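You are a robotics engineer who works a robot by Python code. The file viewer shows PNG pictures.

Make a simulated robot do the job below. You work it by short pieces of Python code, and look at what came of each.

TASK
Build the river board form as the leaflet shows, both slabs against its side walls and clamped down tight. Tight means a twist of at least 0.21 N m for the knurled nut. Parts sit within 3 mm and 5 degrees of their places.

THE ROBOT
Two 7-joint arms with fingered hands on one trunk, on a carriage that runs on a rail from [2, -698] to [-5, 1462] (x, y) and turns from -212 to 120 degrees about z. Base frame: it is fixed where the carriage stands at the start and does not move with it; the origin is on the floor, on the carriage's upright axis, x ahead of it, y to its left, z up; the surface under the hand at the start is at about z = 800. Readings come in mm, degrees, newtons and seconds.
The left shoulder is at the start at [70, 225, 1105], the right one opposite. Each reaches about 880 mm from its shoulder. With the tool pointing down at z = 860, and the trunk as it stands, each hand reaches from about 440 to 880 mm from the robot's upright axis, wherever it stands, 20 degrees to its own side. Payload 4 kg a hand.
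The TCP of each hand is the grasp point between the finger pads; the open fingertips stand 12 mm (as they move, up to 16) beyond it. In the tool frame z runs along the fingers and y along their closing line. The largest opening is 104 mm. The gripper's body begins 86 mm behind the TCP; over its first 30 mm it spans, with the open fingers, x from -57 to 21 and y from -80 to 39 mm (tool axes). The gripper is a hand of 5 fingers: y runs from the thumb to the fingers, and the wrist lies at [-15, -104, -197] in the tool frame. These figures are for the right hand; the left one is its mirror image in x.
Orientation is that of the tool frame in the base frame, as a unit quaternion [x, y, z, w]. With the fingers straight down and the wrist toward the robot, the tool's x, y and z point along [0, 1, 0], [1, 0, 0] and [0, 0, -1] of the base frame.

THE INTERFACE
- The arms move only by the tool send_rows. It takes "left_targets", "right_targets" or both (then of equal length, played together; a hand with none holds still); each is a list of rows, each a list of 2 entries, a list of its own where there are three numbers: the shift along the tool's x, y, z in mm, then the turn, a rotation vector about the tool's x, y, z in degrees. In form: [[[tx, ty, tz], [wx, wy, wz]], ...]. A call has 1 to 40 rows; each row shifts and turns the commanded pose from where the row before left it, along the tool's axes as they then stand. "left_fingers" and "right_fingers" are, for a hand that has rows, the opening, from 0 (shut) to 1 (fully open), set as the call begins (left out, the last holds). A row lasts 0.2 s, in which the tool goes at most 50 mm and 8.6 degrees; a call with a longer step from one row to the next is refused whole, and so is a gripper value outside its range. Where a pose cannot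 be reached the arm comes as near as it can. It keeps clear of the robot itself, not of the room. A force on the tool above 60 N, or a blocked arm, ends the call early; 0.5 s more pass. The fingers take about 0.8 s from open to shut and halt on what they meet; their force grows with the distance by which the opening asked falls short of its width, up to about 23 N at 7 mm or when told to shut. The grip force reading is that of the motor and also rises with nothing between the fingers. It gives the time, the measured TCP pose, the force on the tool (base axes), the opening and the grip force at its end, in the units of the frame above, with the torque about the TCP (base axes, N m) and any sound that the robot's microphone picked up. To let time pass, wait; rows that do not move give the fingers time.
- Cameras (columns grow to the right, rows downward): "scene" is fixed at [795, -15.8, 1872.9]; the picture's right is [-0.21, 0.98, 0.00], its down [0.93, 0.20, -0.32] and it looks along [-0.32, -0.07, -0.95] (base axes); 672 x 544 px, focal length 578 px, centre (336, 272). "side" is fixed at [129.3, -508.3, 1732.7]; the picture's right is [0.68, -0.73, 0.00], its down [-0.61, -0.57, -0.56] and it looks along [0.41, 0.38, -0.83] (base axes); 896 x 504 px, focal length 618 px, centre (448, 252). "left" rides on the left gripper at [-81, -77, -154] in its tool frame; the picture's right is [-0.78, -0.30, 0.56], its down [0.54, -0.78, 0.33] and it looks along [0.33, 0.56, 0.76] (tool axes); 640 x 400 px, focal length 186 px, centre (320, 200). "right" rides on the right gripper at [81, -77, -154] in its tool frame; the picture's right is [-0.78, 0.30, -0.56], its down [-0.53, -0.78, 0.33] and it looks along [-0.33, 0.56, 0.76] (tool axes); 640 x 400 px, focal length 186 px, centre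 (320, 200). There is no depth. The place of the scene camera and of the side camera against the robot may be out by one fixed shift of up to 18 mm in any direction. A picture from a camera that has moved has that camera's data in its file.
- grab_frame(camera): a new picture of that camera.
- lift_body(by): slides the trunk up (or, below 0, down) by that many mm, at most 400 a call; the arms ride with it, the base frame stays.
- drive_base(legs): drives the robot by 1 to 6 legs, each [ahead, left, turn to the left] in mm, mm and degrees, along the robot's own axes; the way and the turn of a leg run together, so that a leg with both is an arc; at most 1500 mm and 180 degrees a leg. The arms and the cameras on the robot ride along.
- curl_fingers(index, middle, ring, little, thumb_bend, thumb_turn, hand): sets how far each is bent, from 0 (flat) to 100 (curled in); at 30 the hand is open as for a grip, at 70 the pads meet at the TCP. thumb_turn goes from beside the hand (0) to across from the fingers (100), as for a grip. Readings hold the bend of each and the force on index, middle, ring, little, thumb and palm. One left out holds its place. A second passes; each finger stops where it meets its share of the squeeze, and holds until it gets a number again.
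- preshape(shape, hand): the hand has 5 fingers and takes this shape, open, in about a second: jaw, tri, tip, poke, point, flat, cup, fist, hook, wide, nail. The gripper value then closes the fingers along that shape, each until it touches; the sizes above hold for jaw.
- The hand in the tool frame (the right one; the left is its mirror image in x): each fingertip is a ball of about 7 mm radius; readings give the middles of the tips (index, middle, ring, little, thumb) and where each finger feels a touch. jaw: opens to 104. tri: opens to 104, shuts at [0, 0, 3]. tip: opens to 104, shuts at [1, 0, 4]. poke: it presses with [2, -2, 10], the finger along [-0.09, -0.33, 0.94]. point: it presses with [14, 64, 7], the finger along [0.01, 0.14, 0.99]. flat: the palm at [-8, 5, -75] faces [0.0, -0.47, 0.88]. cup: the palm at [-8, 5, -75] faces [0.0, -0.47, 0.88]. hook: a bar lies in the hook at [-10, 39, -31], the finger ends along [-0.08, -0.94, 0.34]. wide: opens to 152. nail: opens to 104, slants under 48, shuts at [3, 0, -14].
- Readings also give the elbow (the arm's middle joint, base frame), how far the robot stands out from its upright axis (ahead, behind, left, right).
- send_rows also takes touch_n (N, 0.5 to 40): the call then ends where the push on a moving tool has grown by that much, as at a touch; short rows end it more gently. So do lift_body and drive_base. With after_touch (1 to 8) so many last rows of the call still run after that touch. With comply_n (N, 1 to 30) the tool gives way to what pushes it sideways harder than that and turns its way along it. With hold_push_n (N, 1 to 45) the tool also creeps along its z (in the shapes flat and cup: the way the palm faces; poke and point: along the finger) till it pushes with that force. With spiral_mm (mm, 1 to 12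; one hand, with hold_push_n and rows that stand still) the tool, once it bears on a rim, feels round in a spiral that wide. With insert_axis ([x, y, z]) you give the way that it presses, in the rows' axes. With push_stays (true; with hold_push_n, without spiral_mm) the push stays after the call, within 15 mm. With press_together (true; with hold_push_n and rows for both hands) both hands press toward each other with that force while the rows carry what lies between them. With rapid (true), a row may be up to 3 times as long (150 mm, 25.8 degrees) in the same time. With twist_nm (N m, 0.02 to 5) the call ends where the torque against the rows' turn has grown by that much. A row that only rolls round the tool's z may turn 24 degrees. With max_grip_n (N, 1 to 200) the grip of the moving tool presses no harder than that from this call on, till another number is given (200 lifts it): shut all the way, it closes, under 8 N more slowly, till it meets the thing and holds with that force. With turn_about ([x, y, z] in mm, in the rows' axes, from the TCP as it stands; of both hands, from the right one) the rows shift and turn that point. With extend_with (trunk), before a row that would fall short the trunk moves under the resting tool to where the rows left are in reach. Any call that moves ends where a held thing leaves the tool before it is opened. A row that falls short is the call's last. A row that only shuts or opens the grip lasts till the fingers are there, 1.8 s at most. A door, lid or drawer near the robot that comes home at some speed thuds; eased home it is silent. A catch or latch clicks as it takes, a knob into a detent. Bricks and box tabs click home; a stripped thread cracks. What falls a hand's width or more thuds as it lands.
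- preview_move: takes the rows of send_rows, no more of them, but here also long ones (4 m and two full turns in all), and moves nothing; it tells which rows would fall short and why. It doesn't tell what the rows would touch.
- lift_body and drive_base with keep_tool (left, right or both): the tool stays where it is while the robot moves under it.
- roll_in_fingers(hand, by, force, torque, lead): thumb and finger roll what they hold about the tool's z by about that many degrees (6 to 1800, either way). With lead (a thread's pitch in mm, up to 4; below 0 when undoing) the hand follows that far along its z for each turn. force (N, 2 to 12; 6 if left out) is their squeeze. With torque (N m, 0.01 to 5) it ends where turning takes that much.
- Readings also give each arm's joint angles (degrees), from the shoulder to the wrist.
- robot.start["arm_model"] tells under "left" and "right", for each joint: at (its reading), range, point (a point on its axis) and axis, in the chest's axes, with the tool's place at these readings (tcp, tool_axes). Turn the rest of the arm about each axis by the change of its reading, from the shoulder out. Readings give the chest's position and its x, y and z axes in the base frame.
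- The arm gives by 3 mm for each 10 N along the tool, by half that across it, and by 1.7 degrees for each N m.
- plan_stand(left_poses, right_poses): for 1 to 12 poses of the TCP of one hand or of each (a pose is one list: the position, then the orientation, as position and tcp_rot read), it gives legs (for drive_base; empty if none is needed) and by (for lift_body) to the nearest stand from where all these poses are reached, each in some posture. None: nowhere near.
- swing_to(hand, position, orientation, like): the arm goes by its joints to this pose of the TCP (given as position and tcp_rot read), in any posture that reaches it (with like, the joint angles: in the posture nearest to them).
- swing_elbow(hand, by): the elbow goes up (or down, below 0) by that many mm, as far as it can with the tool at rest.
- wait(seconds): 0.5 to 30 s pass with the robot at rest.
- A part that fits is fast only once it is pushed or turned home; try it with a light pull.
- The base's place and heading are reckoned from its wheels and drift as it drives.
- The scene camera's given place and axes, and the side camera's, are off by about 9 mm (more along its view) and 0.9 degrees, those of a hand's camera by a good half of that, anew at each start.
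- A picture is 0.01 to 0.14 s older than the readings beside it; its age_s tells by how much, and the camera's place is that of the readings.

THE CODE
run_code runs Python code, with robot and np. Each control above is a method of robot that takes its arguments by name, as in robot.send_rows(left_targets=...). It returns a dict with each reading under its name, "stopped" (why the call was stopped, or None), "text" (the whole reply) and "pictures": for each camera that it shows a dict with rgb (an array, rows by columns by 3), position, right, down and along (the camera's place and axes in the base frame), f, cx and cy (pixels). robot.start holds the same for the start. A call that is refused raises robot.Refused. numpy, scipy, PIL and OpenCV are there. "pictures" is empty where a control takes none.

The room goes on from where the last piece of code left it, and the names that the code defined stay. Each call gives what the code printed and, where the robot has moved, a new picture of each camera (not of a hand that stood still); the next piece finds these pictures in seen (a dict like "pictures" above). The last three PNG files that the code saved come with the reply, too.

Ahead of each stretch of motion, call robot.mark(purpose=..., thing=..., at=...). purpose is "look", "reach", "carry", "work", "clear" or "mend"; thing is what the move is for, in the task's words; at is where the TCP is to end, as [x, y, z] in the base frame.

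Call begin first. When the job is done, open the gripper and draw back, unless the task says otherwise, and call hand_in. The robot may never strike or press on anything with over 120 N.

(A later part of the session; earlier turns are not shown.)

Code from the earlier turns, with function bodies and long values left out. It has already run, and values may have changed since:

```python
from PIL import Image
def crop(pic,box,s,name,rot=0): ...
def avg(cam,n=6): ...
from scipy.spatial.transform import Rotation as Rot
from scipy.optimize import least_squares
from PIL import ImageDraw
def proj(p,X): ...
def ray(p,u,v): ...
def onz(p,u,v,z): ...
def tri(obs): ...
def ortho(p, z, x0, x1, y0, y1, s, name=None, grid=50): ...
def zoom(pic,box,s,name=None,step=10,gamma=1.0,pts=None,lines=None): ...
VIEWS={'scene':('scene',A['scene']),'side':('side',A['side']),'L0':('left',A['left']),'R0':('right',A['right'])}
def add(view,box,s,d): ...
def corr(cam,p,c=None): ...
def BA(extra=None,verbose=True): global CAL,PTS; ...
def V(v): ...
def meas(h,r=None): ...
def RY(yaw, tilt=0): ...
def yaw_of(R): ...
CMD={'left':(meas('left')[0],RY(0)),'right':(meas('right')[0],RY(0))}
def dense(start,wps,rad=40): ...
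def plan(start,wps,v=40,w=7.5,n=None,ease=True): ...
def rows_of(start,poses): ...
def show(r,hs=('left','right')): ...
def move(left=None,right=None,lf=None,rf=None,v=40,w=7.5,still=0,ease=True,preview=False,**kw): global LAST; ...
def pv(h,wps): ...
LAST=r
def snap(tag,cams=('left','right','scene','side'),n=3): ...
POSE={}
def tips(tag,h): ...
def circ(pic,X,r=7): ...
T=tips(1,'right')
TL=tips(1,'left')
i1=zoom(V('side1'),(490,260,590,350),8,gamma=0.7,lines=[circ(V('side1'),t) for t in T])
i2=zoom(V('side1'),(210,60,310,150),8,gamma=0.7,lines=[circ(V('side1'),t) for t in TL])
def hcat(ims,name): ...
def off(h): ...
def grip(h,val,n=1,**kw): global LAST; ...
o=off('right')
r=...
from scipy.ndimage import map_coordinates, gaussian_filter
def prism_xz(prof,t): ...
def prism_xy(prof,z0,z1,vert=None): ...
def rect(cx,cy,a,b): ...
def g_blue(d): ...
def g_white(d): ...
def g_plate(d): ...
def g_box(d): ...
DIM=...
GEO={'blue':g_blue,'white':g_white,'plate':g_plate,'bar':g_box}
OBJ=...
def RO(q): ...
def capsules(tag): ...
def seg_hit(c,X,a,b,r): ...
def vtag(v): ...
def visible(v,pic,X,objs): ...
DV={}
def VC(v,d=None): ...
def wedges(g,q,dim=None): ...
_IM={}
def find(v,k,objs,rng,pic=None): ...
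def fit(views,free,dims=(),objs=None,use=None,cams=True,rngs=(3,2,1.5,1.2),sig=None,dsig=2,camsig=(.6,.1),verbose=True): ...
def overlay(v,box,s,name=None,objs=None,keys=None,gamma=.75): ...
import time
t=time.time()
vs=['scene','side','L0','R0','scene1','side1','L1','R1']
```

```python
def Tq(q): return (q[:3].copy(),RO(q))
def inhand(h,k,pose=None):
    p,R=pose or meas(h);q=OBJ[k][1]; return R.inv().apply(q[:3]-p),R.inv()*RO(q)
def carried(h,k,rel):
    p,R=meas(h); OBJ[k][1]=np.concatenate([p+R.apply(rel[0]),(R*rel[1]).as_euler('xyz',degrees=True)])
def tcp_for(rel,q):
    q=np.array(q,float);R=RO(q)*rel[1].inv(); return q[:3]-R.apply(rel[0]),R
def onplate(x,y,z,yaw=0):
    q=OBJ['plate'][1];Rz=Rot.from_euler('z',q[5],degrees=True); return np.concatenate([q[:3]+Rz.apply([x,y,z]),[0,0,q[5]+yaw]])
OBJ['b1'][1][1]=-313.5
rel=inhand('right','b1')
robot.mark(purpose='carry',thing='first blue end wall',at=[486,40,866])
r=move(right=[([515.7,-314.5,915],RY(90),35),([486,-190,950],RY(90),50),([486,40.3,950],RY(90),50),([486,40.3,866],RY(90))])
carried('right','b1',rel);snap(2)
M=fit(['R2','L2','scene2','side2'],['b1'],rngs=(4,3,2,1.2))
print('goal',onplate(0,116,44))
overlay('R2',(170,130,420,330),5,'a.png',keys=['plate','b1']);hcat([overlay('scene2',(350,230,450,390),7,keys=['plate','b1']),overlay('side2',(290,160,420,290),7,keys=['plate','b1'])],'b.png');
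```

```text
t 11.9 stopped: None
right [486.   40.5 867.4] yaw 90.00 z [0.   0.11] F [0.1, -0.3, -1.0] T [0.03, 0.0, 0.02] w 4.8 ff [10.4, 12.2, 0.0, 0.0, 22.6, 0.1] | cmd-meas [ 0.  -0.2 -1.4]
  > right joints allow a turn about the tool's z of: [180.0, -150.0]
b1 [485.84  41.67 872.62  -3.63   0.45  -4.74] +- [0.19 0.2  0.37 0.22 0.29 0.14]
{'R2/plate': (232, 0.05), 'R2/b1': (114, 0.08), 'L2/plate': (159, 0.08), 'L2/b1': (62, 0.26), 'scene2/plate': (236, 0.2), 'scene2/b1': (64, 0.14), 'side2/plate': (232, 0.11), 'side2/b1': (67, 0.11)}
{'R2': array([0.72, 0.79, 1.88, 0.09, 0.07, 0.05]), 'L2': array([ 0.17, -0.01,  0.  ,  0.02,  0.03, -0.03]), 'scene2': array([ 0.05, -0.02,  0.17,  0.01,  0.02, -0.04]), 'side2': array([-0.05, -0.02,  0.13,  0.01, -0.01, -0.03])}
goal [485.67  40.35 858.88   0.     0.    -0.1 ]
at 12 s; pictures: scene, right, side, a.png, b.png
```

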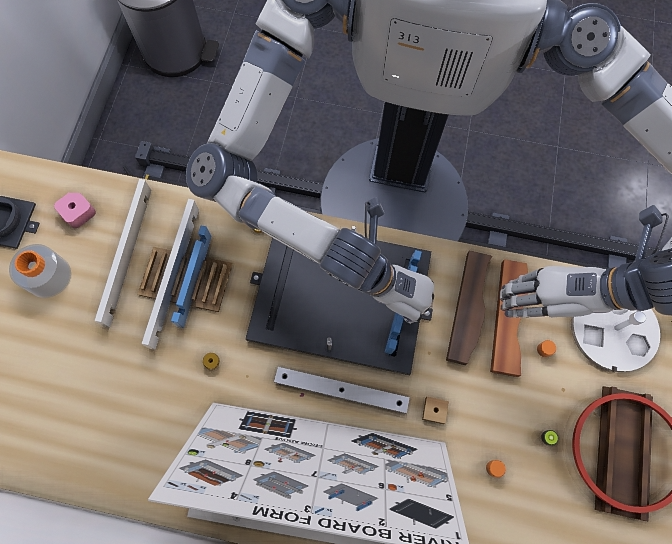

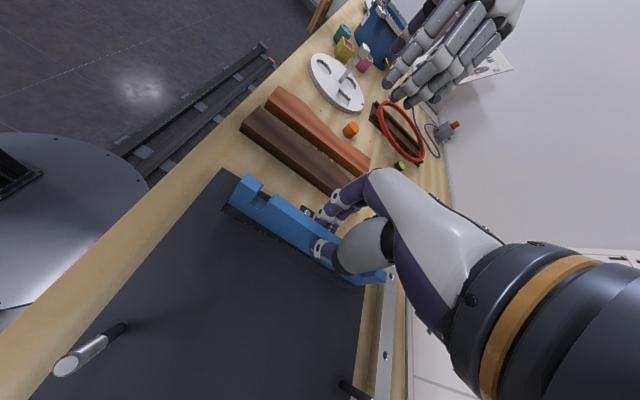

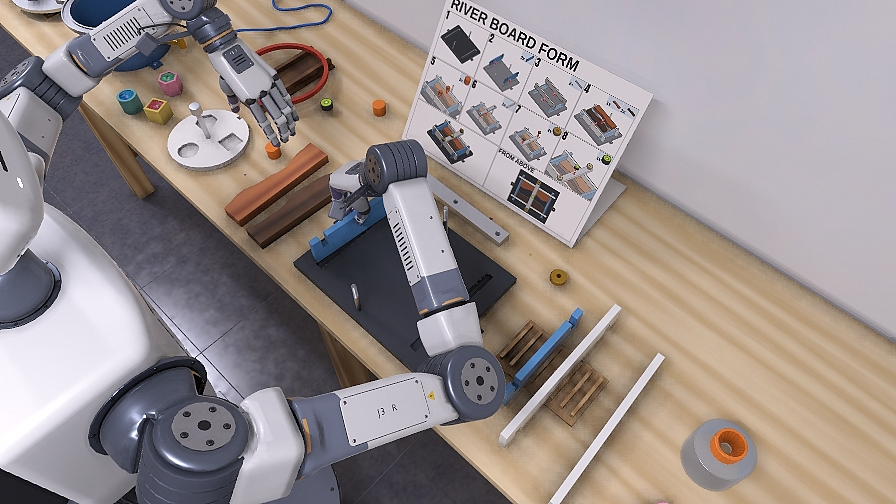

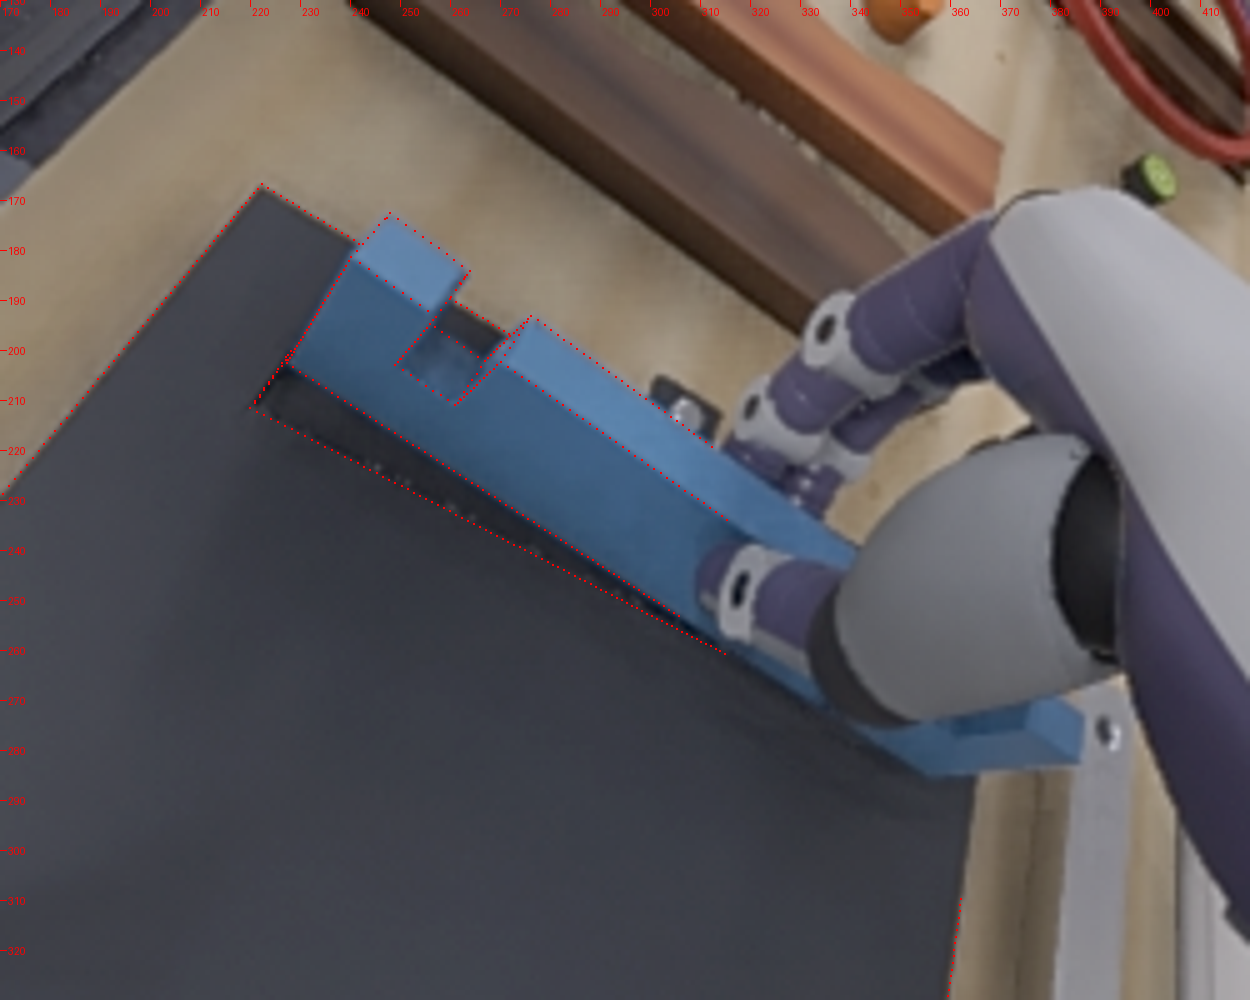

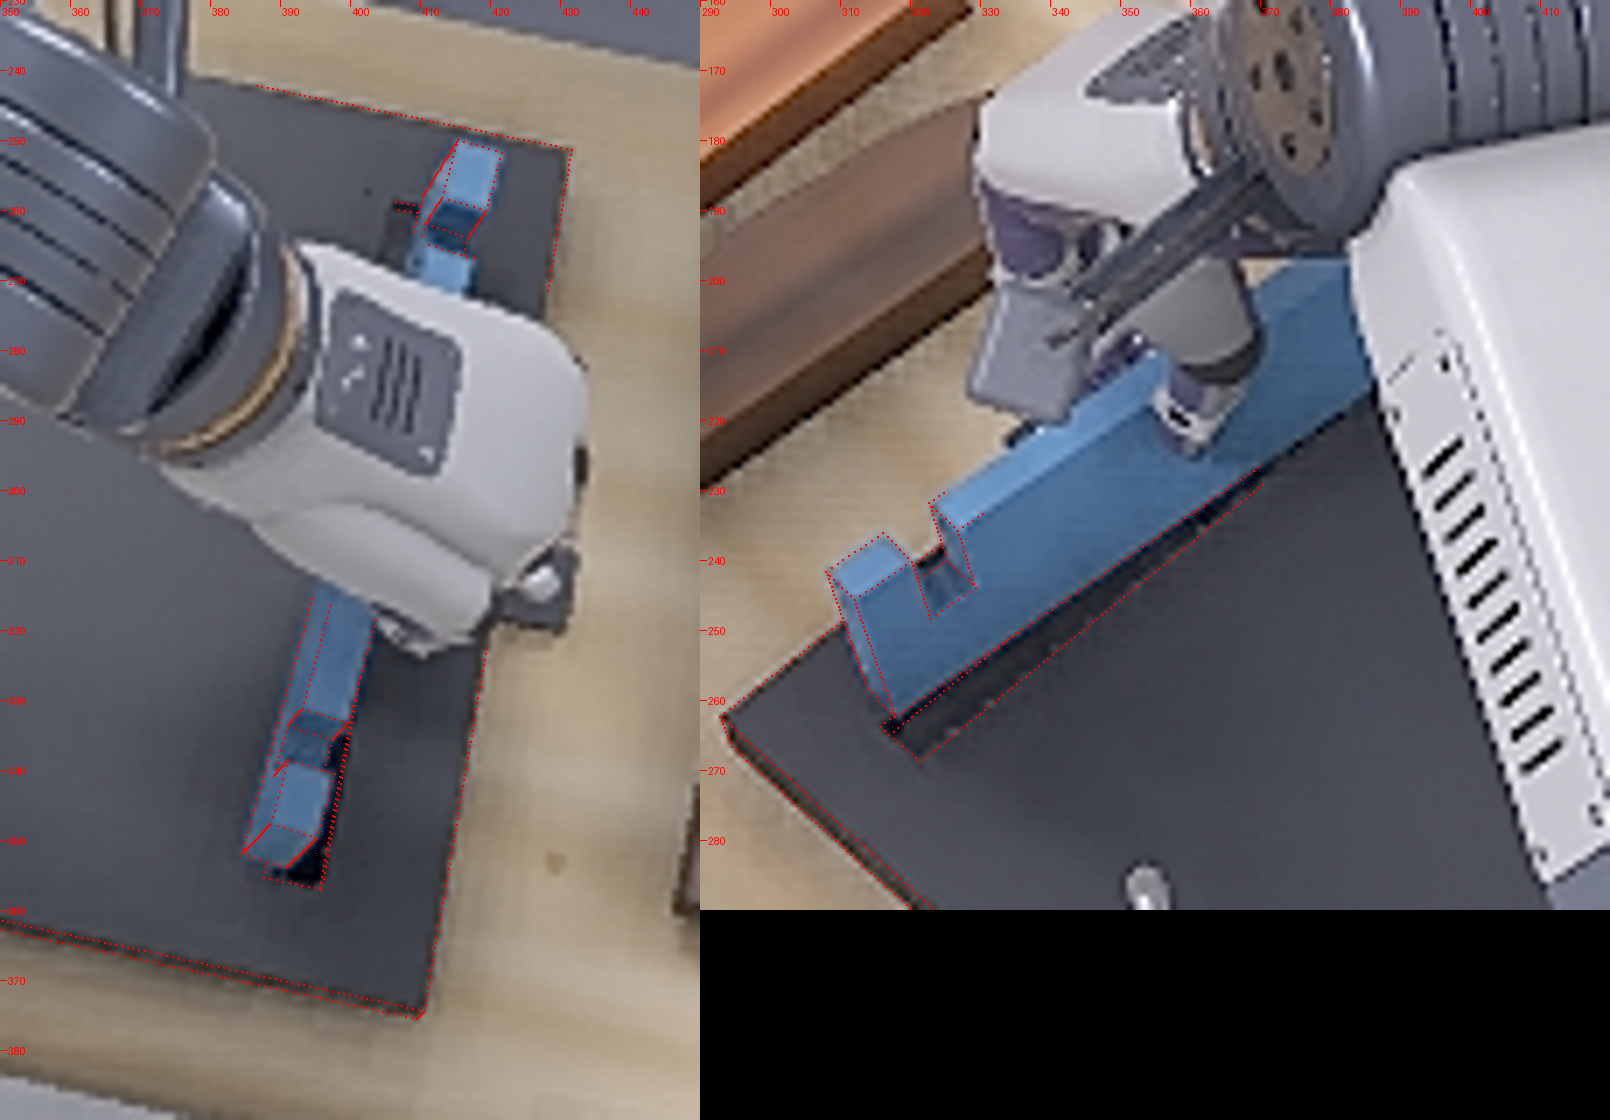

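```python
def align(h,k,q):
    # commanded pose that brings the held part k to pose q (relative to the present command)
    pm,Rm=meas(h);rel=inhand(h,k);p,R=tcp_for(rel,q)
    return (CMD[h][0]+(p-pm),(R*Rm.inv())*CMD[h][1]),rel
tg,rel=align('right','b1',onplate(0,116,44+5+3))
r=move(right=[tg],v=10,w=3)
carried('right','b1',rel);snap(3)
M=fit(['R3','L3','scene3','side3'],['b1'],rngs=(2,1.5,1.2))
print('goal',onplate(0,116,44))
```

```text
t 13.0 stopped: None
right [486.9  40.1 860.4] yaw 94.84 z [0.66 3.47] F [0.2, -1.0, -0.4] T [0.02, -0.01, 0.0] w 5.0 ff [10.2, 12.6, 0.0, 0.0, 22.9, 0.0] | cmd-meas [-0.94 -0.78 -0.2 ]
  > right joints allow a turn about the tool's z of: [180.0, -150.0]
b1 [485.69  39.76 867.24  -0.17  -0.32   0.11] +- [0.18 0.21 0.38 0.25 0.3  0.15]
{'R3/plate': (237, 0.07), 'R3/b1': (119, 0.11), 'L3/plate': (149, 0.09), 'L3/b1': (60, 0.24), 'scene3/plate': (255, 0.22), 'scene3/b1': (51, 0.19), 'side3/plate': (227, 0.1), 'side3/b1': (58, 0.17)}
{'R3': array([0.45, 0.51, 2.07, 0.01, 0.08, 0.17]), 'L3': array([ 0.19, -0.04,  0.02,  0.02,  0.03, -0.01]), 'scene3': array([ 0.04, -0.01,  0.21,  0.01,  0.01, -0.04]), 'side3': array([-0.03,  0.  ,  0.26,  0.01, -0.01, -0.02])}
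goal [485.67  40.35 858.88   0.     0.    -0.1 ]
at 13 s; pictures: scene, right, side
```

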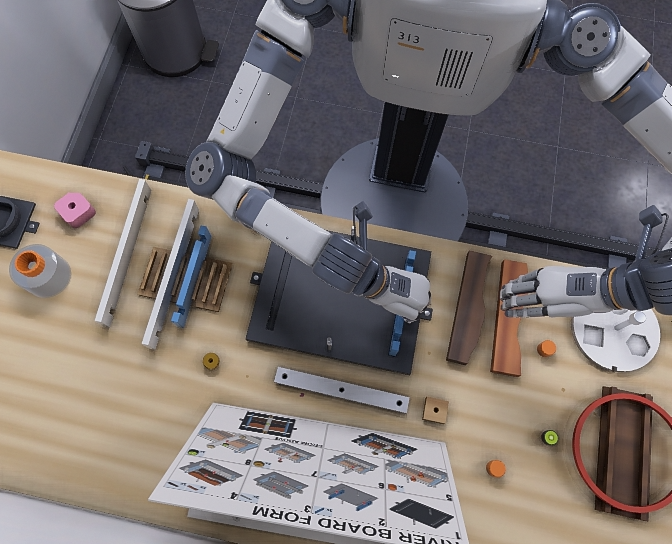

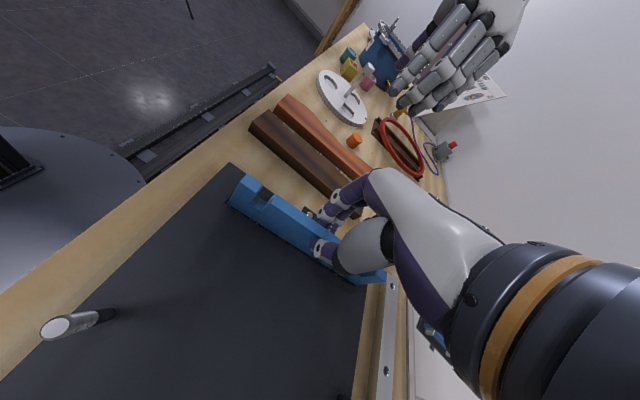

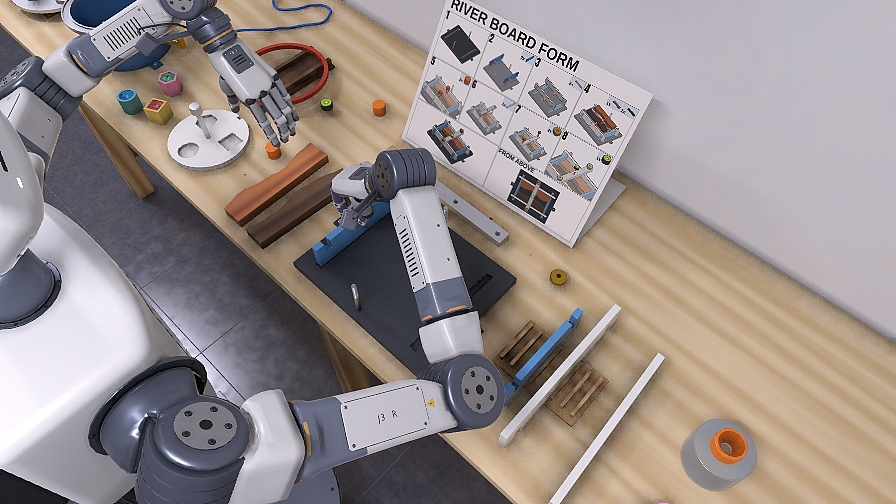

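```python
tg,rel=align('right','b1',onplate(0,116,44+5+1.5))
r=move(right=[(tg[0],tg[1],.5),(tg[0]+[0,0,-10],tg[1])],v=2,w=3,touch_n=5,ease=False)
carried('right','b1',rel);snap(4)
M=fit(['R4','L4','scene4','side4'],['b1'],rngs=(2,1.5,1.2))
print('goal',onplate(0,116,44))
overlay('R4',(190,150,400,300),6,'a.png',keys=['plate','b1']);
```

```text
t 14.4 stopped: stopped in row 5 (right hand): the force on the tool changed by as much as was asked; the commanded pose now lies on the row's line, as far along as the tool got
right [485.7  39.8 857.3] yaw 94.25 z [0.09 3.78] F [0.1, -0.1, 1.2] T [-0.01, 0.0, 0.03] w 5.4 ff [10.9, 10.8, 0.1, 0.0, 21.6, 0.0] | cmd-meas [0. 0. 0.]
  > right joints allow a turn about the tool's z of: [180.0, -150.0]
  > stopped in row 5 (right hand): the force on the tool changed by as much as was asked; the commanded pose now lies on the row's line, as far along as the tool got
b1 [487.14  40.95 863.33   1.79   0.16   1.62] +- [0.25 0.21 0.39 0.32 0.33 0.17]
{'R4/plate': (122, 0.15), 'R4/b1': (117, 0.15), 'L4/plate': (144, 0.07), 'L4/b1': (57, 0.17), 'scene4/plate': (256, 0.2), 'scene4/b1': (38, 0.15), 'side4/plate': (227, 0.09), 'side4/b1': (54, 0.16)}
{'R4': array([ 0.36,  0.59,  0.86, -0.02,  0.03,  0.07]), 'L4': array([ 0.21,  0.  , -0.07,  0.02,  0.03, -0.02]), 'scene4': array([ 0.03, -0.02,  0.25,  0.01,  0.01, -0.04]), 'side4': array([-0.05, -0.02,  0.15,  0.01, -0.01, -0.03])}
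goal [485.67  40.35 858.88   0.     0.    -0.1 ]
at 14 s; pictures: scene, right, side, a.png
```

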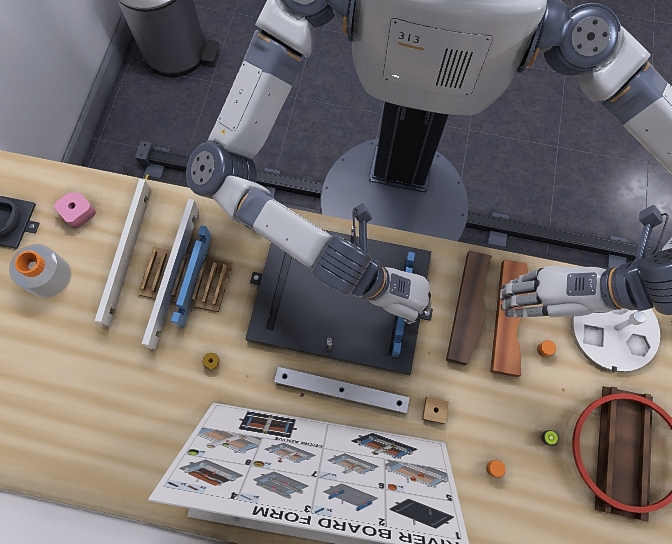

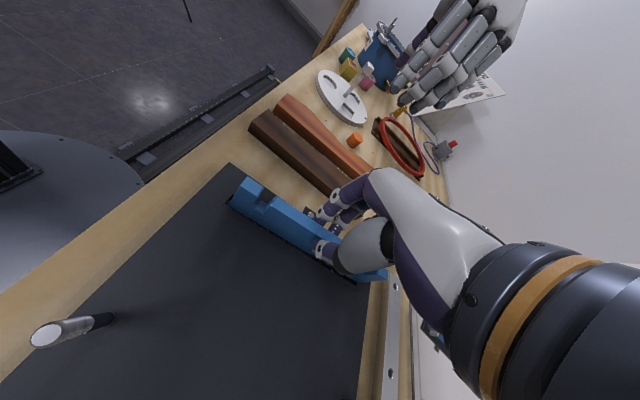

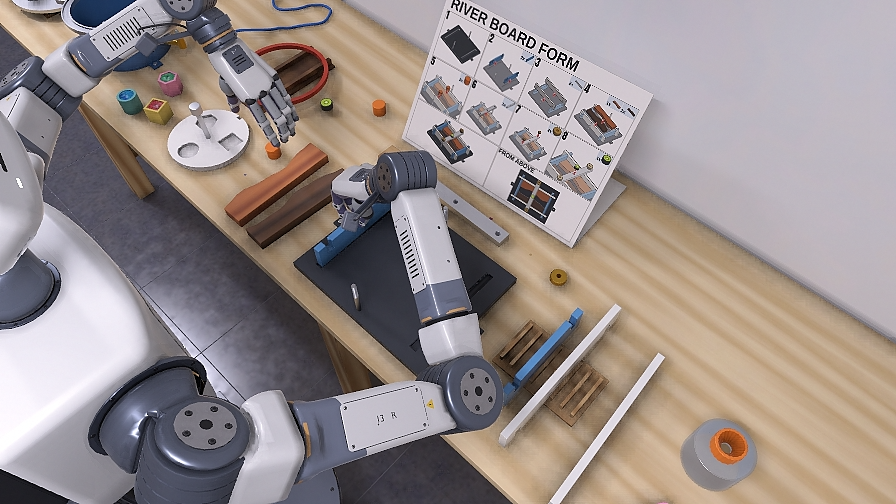

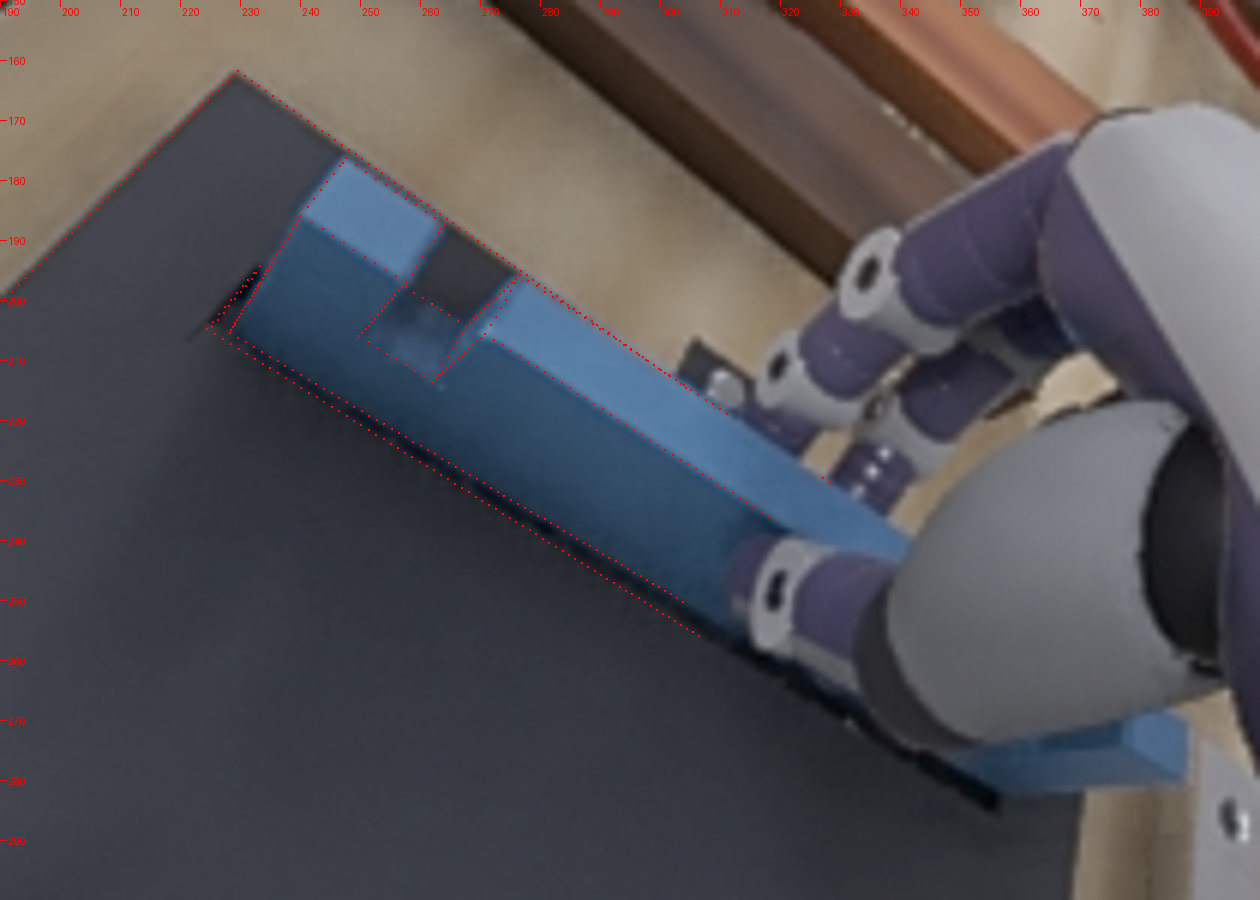

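```python
def vcat(ims,name):
    o=Image.new('RGB',(max(i.width for i in ims),sum(i.height for i in ims)));y=0
    for i in ims:o.paste(i,(0,y));y+=i.height
    o.save(name)
vcat([zoom(V('R3'),(200,165,400,295),6,gamma=.45),zoom(V('R4'),(200,165,400,295),6,gamma=.45)],'a.png')
hcat([zoom(V('scene3'),(375,240,435,370),10,gamma=.5),zoom(V('scene4'),(375,240,435,370),10,gamma=.5)],'b.png')
hcat([zoom(V('side3'),(300,195,390,275),9,gamma=.5),zoom(V('side4'),(300,195,390,275),9,gamma=.5)],'c.png')
for t in(2,3,4):print(POSE[t]['r']['right_fingertips'],POSE[t]['r']['right_joint angles'],POSE[t]['r']['chest position'],POSE[t]['r']['robot x, y, heading'])
print(LAST['text'])
```

```text
[[8.6, 11.5, 3.4], [-7.3, 8.8, 3.9], [-25.0, -5.0, -66.5], [-37.3, -5.9, -70.7], [1.6, -10.3, 3.1]] [58.7, 19.6, -56.2, 98.4, 77.2, -79.7, -24.2] [-0.1, 0.8, 1104.6] [-2.1, -0.1, 0.1]
[[8.2, 10.1, 3.2], [-7.3, 8.8, 3.9], [-25.0, -5.0, -66.5], [-37.3, -5.9, -70.7], [1.6, -10.3, 3.1]] [56.8, 20.5, -54.9, 97.6, 80.5, -78.1, -31.9] [0.0, 0.8, 1104.6] [-2.1, -0.1, 0.1]
[[9.9, 10.8, 4.0], [-12.8, 10.0, 3.6], [-25.0, -5.0, -66.5], [-37.3, -5.9, -70.7], [0.0, -11.5, 3.4]] [56.2, 20.4, -54.8, 97.2, 80.5, -77.6, -31.9] [-0.4, 0.8, 1104.6] [-2.1, -0.1, 0.1]
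time_s: 14.4
left_position: [462.9, 254.6, 960.6]
left_tcp_rot: [1.0, 0.017, 0.001, -0.001]
left_force: [0.2, 0.0, 0.1]
left_wrist_torque: [0.03, -0.01, -0.01]
left_width: 103.5
left_finger_force: 0.1
left_shape: jaw
left_bend: [30.0, 30.0, 30.0, 30.0, 30.0, 97.0]
left_finger forces: [0.1, 0.1, 0.0, 0.1, 0.0, 0.0]
left_fingertips: [[-5.8, 58.0, 2.0], [10.8, 59.5, 4.2], [27.9, 59.8, -0.1], [43.2, 57.3, -18.9], [0.2, -58.9, 2.2]]
left_joint angles: [56.6, 59.8, -36.8, 106.1, 107.9, -91.5, -44.8]
left_elbow: [232.3, 513.2, 1017.9]
right_position: [485.7, 39.8, 857.3]
right_tcp_rot: [-0.037, 0.999, 0.033, 0.002]
right_force: [0.1, -0.1, 1.2]
right_wrist_torque: [-0.01, 0.0, 0.03]
right_width: 5.4
right_finger_force: 23.3
right_shape: tri
right_bend: [67.0, 68.0, 100.0, 100.0, 68.0, 100.0]
right_finger forces: [10.9, 10.8, 0.1, 0.0, 21.6, 0.0]
right_fingertips: [[9.9, 10.8, 4.0], [-12.8, 10.0, 3.6], [-25.0, -5.0, -66.5], [-37.3, -5.9, -70.7], [0.0, -11.5, 3.4]]
right_touch: [[9.6, 5.9, 4.4], [-11.2, 4.9, 4.1], -, -, [-1.6, -6.1, 3.0]]
right_joint angles: [56.2, 20.4, -54.8, 97.2, 80.5, -77.6, -31.9]
right_elbow: [344.4, -327.8, 932.1]
right joints allow a turn about the tool's z of: [180.0, -150.0]
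trunk travel left (down, up): [-600.0, 340.0]
robot x, y, heading: [-2.1, -0.1, 0.1]
stands out: [560.0, 228.0, 1682.0, 919.0]
chest position: [-0.4, 0.8, 1104.6]
chest axes: [[1.0, 0.0, 0.0003], [0.0, 1.0, 0.0], [-0.0003, 0.0, 1.0]]
stopped in row 5 (right hand): the force on the tool changed by as much as was asked; the commanded pose now lies on the row's line, as far along as the tool got
at 14 s; pictures: a.png, b.png, c.png
```

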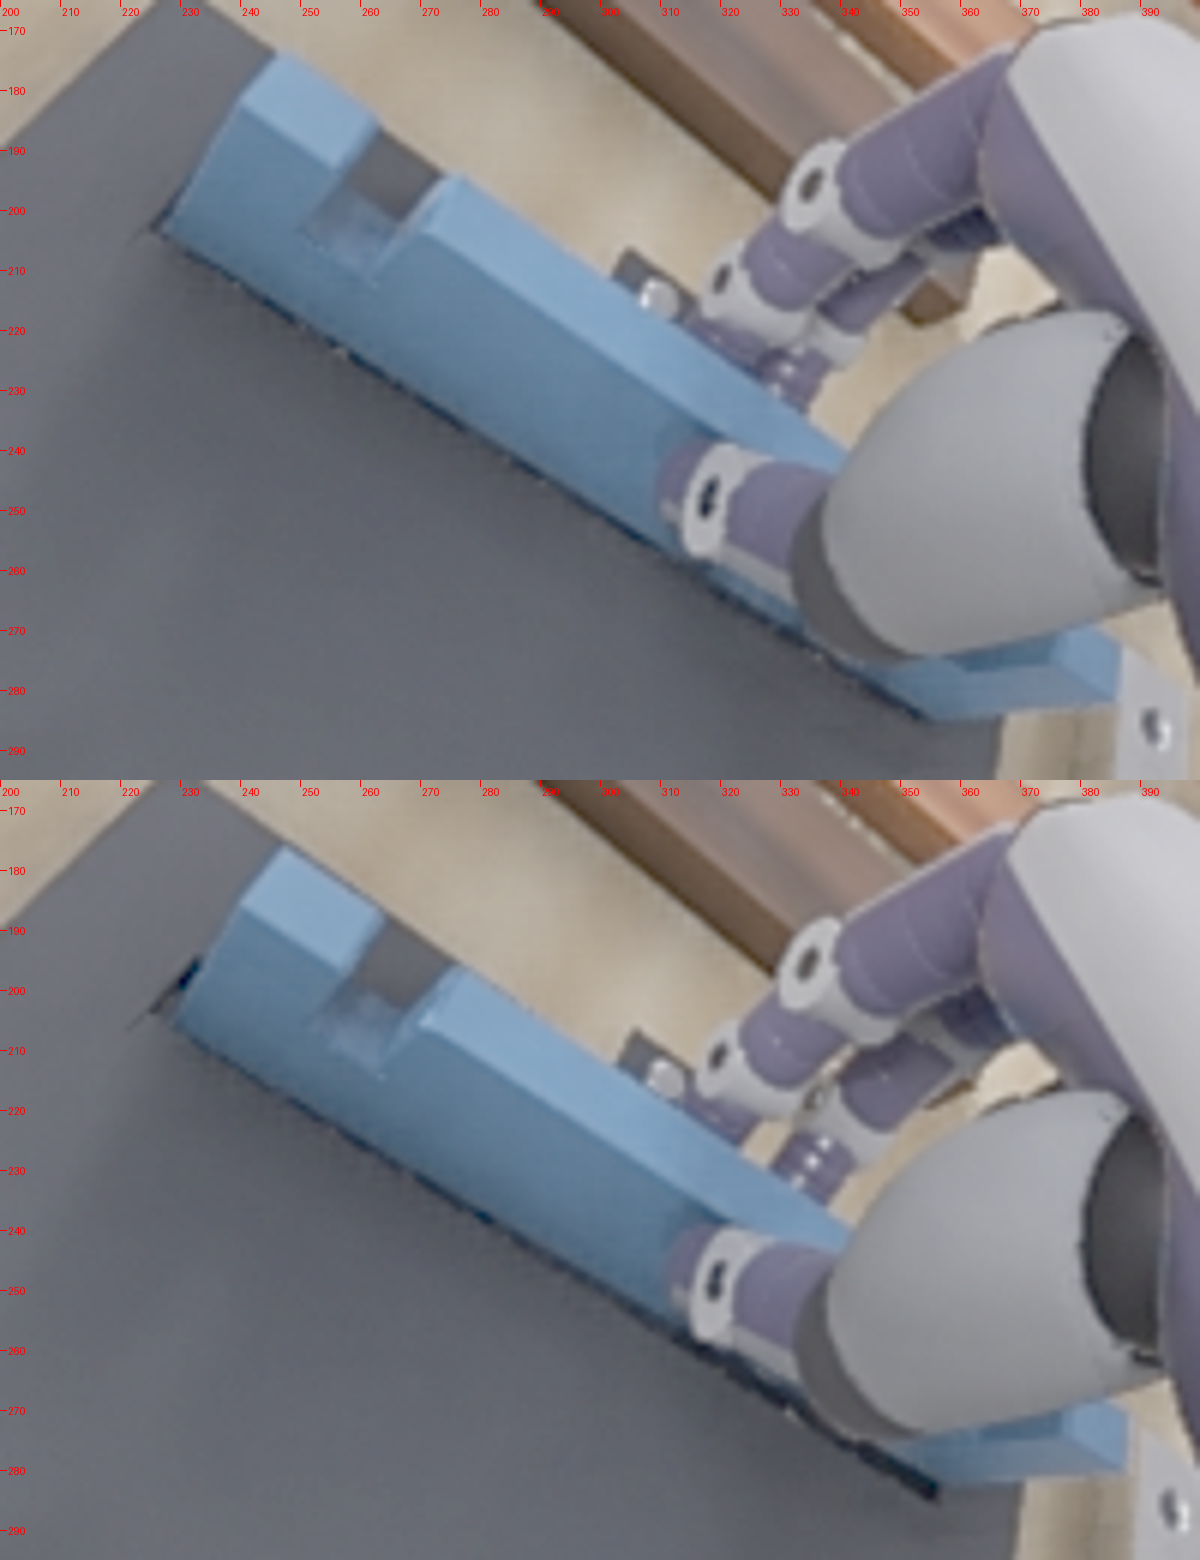

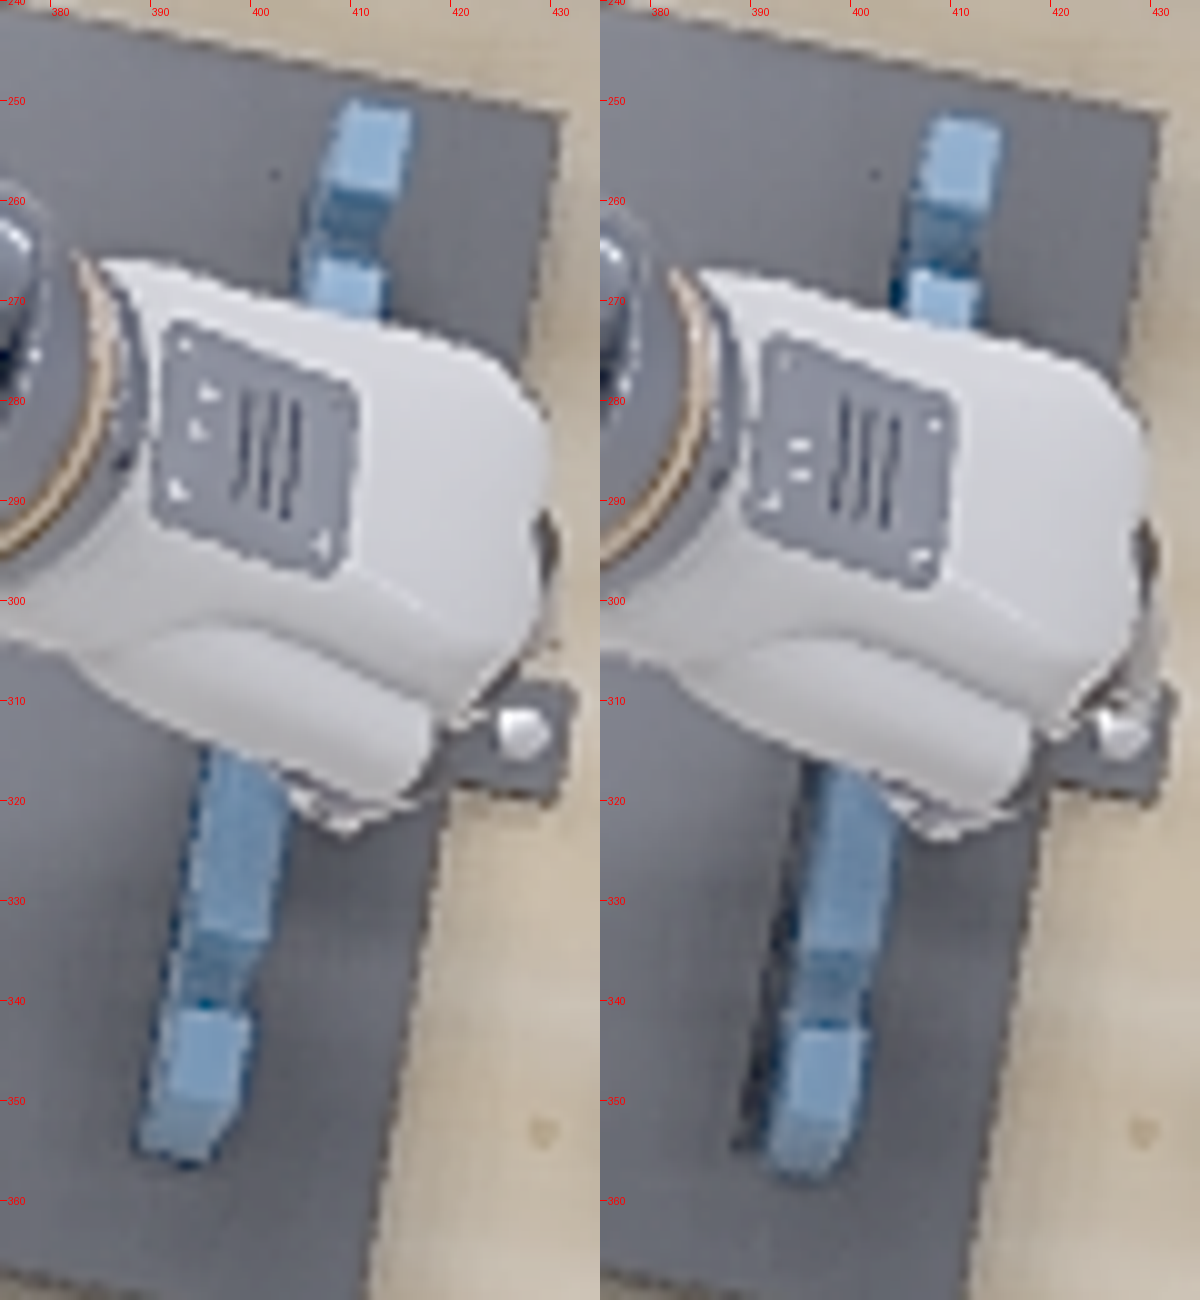

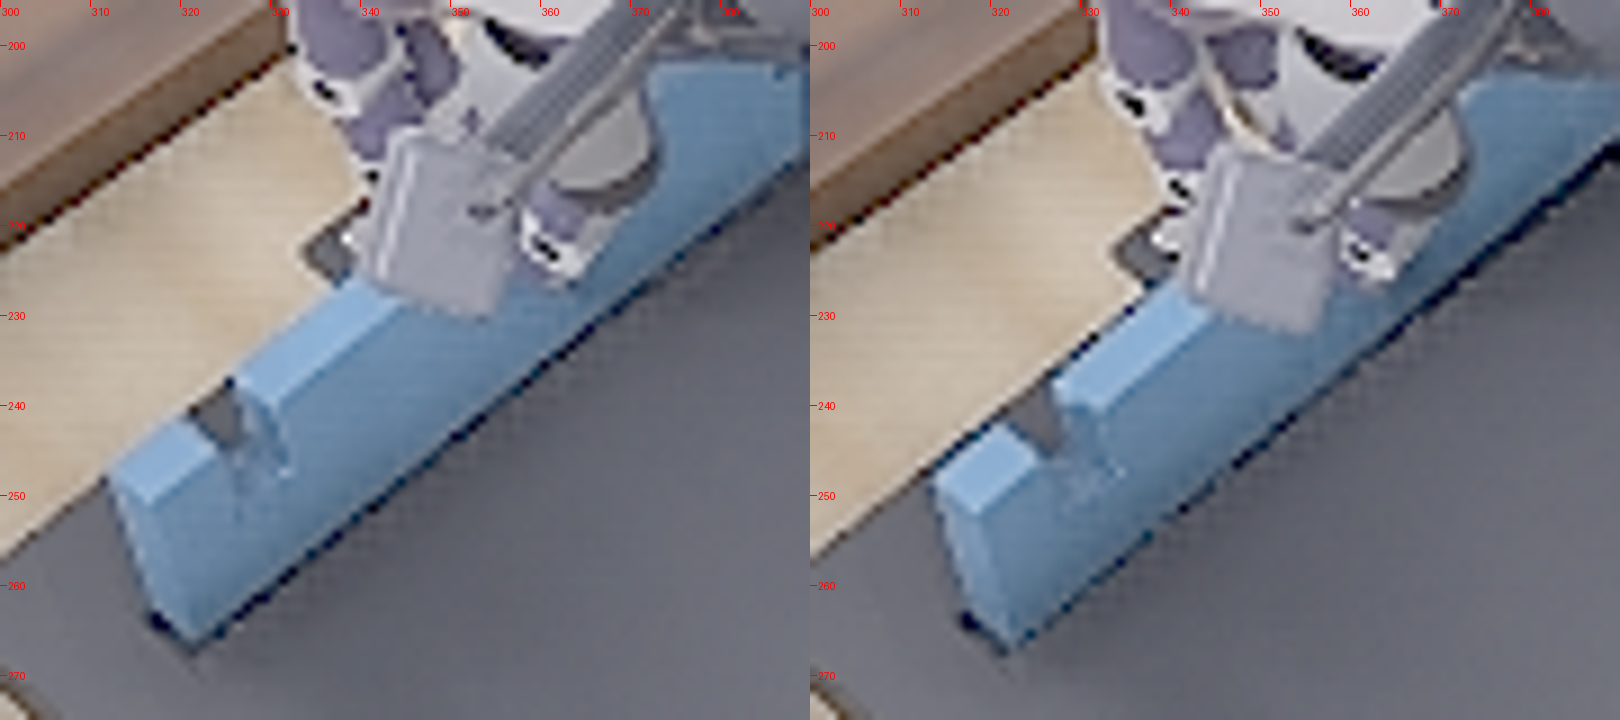

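```python
robot.mark(purpose='carry',thing='first blue end wall',at=[485,39,853])
tg,rel=align('right','b1',onplate(0,116,44+5+1.2))
r=move(right=[(CMD['right'][0]+[0,0,1.5],CMD['right'][1],.5),tg],v=3,w=2,ease=False)
carried('right','b1',rel);snap(5)
M=fit(['R5','L5','scene5','side5'],['b1'],rngs=(2,1.5,1.2))
print('goal',onplate(0,116,44),r['right_fingertips'])
```

```text
t 15.1 stopped: None
right [484.   38.5 857.2] yaw 92.76 z [0.64 2.08] F [0.4, 0.3, -1.2] T [0.0, 0.0, 0.01] w 4.9 ff [9.9, 11.3, 0.0, 0.0, 21.0, 0.1] | cmd-meas [0.22 0.55 1.88]
  > right joints allow a turn about the tool's z of: [100.0, -150.0]
b1 [485.56  40.72 864.03  -0.84   0.06   1.81] +- [0.18 0.2  0.38 0.29 0.3  0.15]
{'R5/plate': (244, 0.05), 'R5/b1': (121, 0.11), 'L5/plate': (148, 0.07), 'L5/b1': (57, 0.19), 'scene5/plate': (252, 0.2), 'scene5/b1': (63, 0.2), 'side5/plate': (231, 0.09), 'side5/b1': (59, 0.1)}
{'R5': array([-0.23,  0.74,  0.76,  0.01, -0.02,  0.06]), 'L5': array([ 0.13,  0.01, -0.07,  0.02,  0.03, -0.03]), 'scene5': array([ 0.05, -0.01,  0.19,  0.01,  0.02, -0.03]), 'side5': array([-0.05, -0.03,  0.1 ,  0.01, -0.01, -0.02])}
goal [485.67  40.35 858.88   0.     0.    -0.1 ] [[9.9, 10.8, 4.0], [-10.1, 10.0, 4.2], [-25.0, -5.0, -66.5], [-37.3, -5.9, -70.7], [0.0, -11.5, 3.4]]
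at 15 s; pictures: scene, side
```

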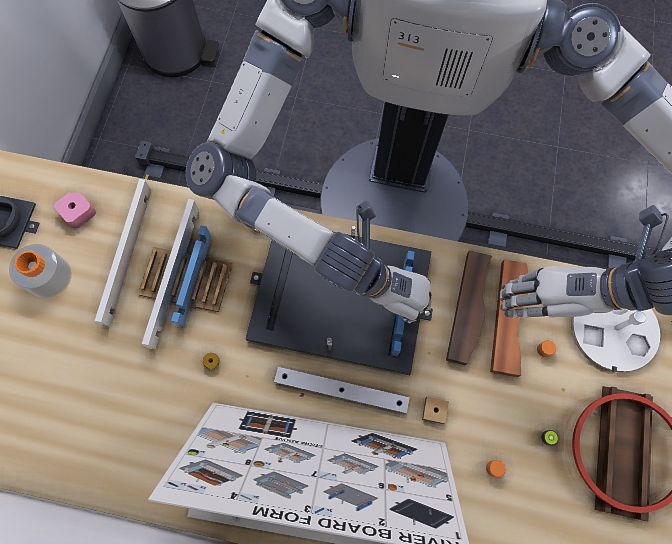

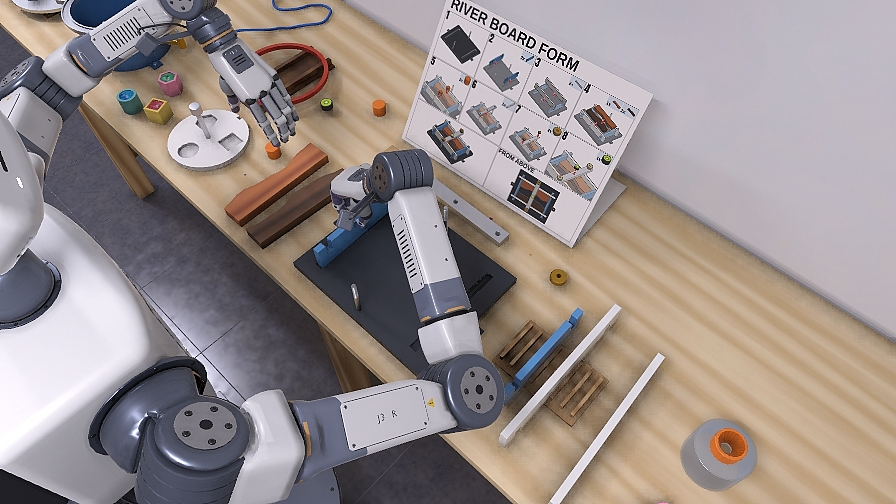

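```python
tg,rel=align('right','b1',onplate(0,116,44+5+2))
r=move(right=[tg],v=3,w=1,ease=False)
carried('right','b1',rel);snap(6)
M=fit(['R6','L6','scene6','side6'],['b1'],rngs=(2,1.5,1.2))
print('goal',onplate(0,116,44),r['right_fingertips'])
```

```text
t 16.0 stopped: None
right [484.9  39.4 859.3] yaw 90.93 z [0.32 2.75] F [-0.5, 0.6, -0.2] T [0.0, -0.02, 0.01] w 4.9 ff [10.4, 11.1, 0.1, 0.0, 21.7, 0.1] | cmd-meas [-0.64 -0.57  1.59]
  > right joints allow a turn about the tool's z of: [100.0, -150.0]
b1 [485.79  40.53 865.24  -0.4   -0.24   0.11] +- [0.17 0.2  0.35 0.24 0.28 0.14]
{'R6/plate': (257, 0.05), 'R6/b1': (123, 0.15), 'L6/plate': (150, 0.09), 'L6/b1': (58, 0.23), 'scene6/plate': (254, 0.21), 'scene6/b1': (56, 0.16), 'side6/plate': (238, 0.09), 'side6/b1': (60, 0.1)}
{'R6': array([ 0.32,  0.34,  1.73,  0.12,  0.  , -0.  ]), 'L6': array([ 0.24,  0.07,  0.02,  0.02,  0.03, -0.03]), 'scene6': array([ 0.03,  0.02,  0.19,  0.  ,  0.02, -0.04]), 'side6': array([-0.04, -0.01,  0.21,  0.01, -0.01, -0.01])}
goal [485.67  40.35 858.88   0.     0.    -0.1 ] [[8.8, 10.5, 4.3], [-11.2, 10.5, 4.0], [-25.0, -5.0, -66.5], [-37.3, -5.9, -70.7], [-1.5, -11.4, 2.9]]
at 16 s; pictures: scene, side
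```

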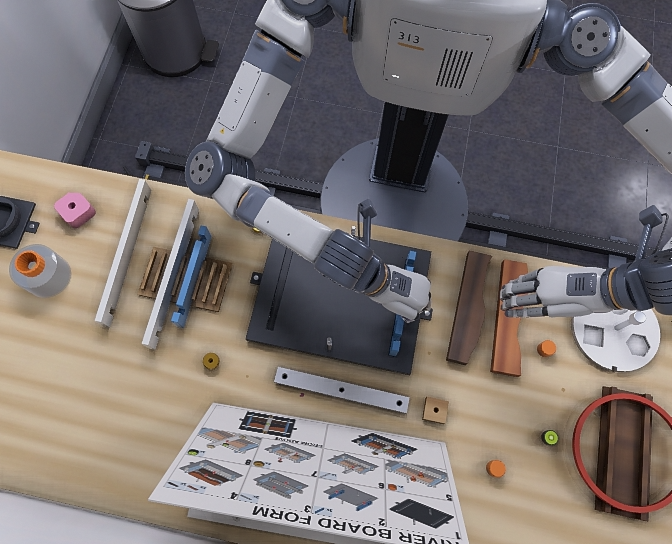

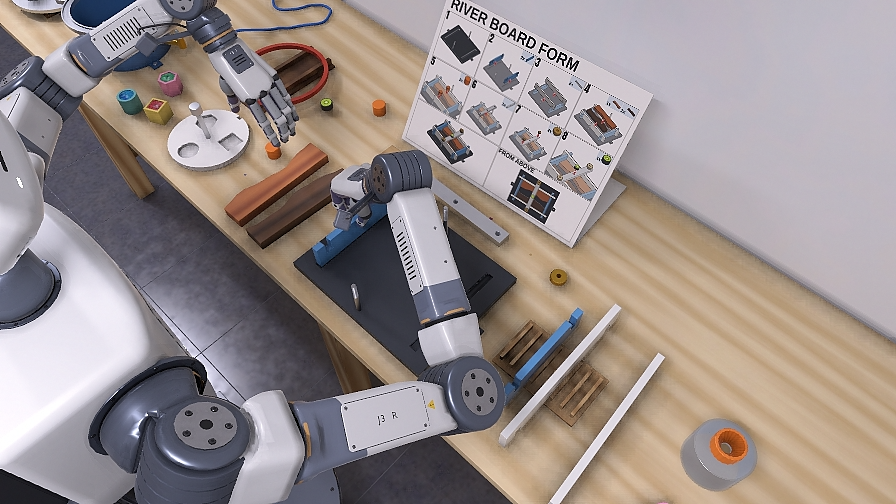

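```python
def move(left=None,right=None,lf=None,rf=None,v=40,w=7.5,still=0,ease=True,preview=False,**kw):
    global LAST
    W={h:x for h,x in(('left',left),('right',right)) if x is not None}
    n=max(len(plan(CMD[h],x,v,w,ease=ease)) if x else 0 for h,x in W.items())
    a=dict(kw);PS={}
    for h,x in W.items():
        PS[h]=plan(CMD[h],x,v,w,n,ease) if x else [CMD[h]]*n
        a[h+'_targets']=rows_of(CMD[h],PS[h])+[[[0,0,0],[0,0,0]]]*still
    if preview:
        r=robot.preview_move(**{k:x for k,x in a.items() if k.endswith('_targets')}); print(n,r['text'][:500]); return r
    if lf is not None: a['left_fingers']=lf
    if rf is not None: a['right_fingers']=rf
    r=robot.send_rows(**a); LAST=r
    for h in W:
        pm=meas(h)[0]
        if r['stopped'] and PS[h]:
            L=[CMD[h]]+PS[h];best=None
            for (p,R),(q,S) in zip(L[:-1],L[1:]):
                t=np.clip((pm-p)@(q-p)/max((q-p)@(q-p),1e-9),0,1);x=p+t*(q-p);d=np.linalg.norm(x-pm)
                if best is None or d<best[0]: best=(d,x,R*Rot.from_rotvec(t*(R.inv()*S).as_rotvec()))
            CMD[h]=best[1:] if best[0]<3 else meas(h)
        elif PS[h]: CMD[h]=PS[h][-1]
        if 'hold_push_n' in kw or 'comply_n' in kw: CMD[h]=(pm,CMD[h][1])
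    show(r,W); return r
def show(r,hs=('left','right')):
    print('t',r['time_s'],'stopped:',(r['stopped'] or '')[:90])
    for h in hs:
        p,R=meas(h,r); print(h,p,'yaw %.2f'%yaw_of(R),'z',(R.apply([0,0,1])*57.3)[:2],'F',r[h+'_force'],'T',r[h+'_wrist_torque'],'w',r[h+'_width'],'ff',r[h+'_finger forces'],'| cmd-meas',CMD[h][0]-p)
    for l in r['text'].split('\n'):
        if not l.startswith(('left_','right_','time_s','trunk travel','robot x','stands out','chest','left joints','right joints','stopped in')): print('  >',l)
def measure(h,k,rel,views=('R','L','scene','side'),rngs=(2,1.5,1.2),**kw):
    global TAG
    TAG=max(POSE)+1
    if rel is not None: carried(h,k,rel)
    snap(TAG)
    for c in views:
        prev=[v for v in DV if v.rstrip('0123456789')==c]
        if c in('scene','side') and prev: DV[c+str(TAG)]=DV[prev[-1]].copy()
    return fit([c+str(TAG) for c in views],[k] if isinstance(k,str) else k,rngs=rngs,**kw)
rel=inhand('right','b1');p,R=CMD['right']
r=move(right=[(p+[-0.1,0.1,-10],R)],v=2.5,touch_n=4,ease=False)
M=measure('right','b1',rel);print('goal',onplate(0,116,44),r['right_fingertips'])
```

```text
t 17.5 stopped: stopped in row 5 (right hand): the force on the tool changed by as much as was asked; the 
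right [484.5  40.  855.8] yaw 91.04 z [0.32 2.75] F [-0.8, -0.7, -0.1] T [0.04, 0.0, 0.04] w 4.9 ff [10.4, 11.6, 0.0, 0.0, 22.0, 0.1] | cmd-meas [-0.29 -1.11 -0.01]
b1 [485.38  40.17 861.79   0.55  -0.91  -0.04] +- [0.18 0.21 0.4  0.33 0.32 0.16]
{'R7/plate': (229, 0.03), 'R7/b1': (127, 0.11), 'L7/plate': (149, 0.08), 'L7/b1': (44, 0.22), 'scene7/plate': (251, 0.21), 'scene7/b1': (45, 0.12), 'side7/plate': (241, 0.1), 'side7/b1': (60, 0.16)}
{'R7': array([0.3 , 0.18, 1.5 , 0.1 , 0.02, 0.06]), 'L7': array([ 0.15,  0.02, -0.12,  0.01,  0.03, -0.02]), 'scene7': array([ 0.03, -0.01,  0.16,  0.01,  0.02, -0.04]), 'side7': array([-0.04, -0.03,  0.15,  0.01, -0.01, -0.02])}
goal [485.67  40.35 858.88   0.     0.    -0.1 ] [[8.8, 10.5, 4.3], [-11.2, 10.5, 4.0], [-25.0, -5.0, -66.5], [-37.3, -5.9, -70.7], [-1.5, -11.4, 2.9]]
at 18 s; pictures: scene, right, side
```

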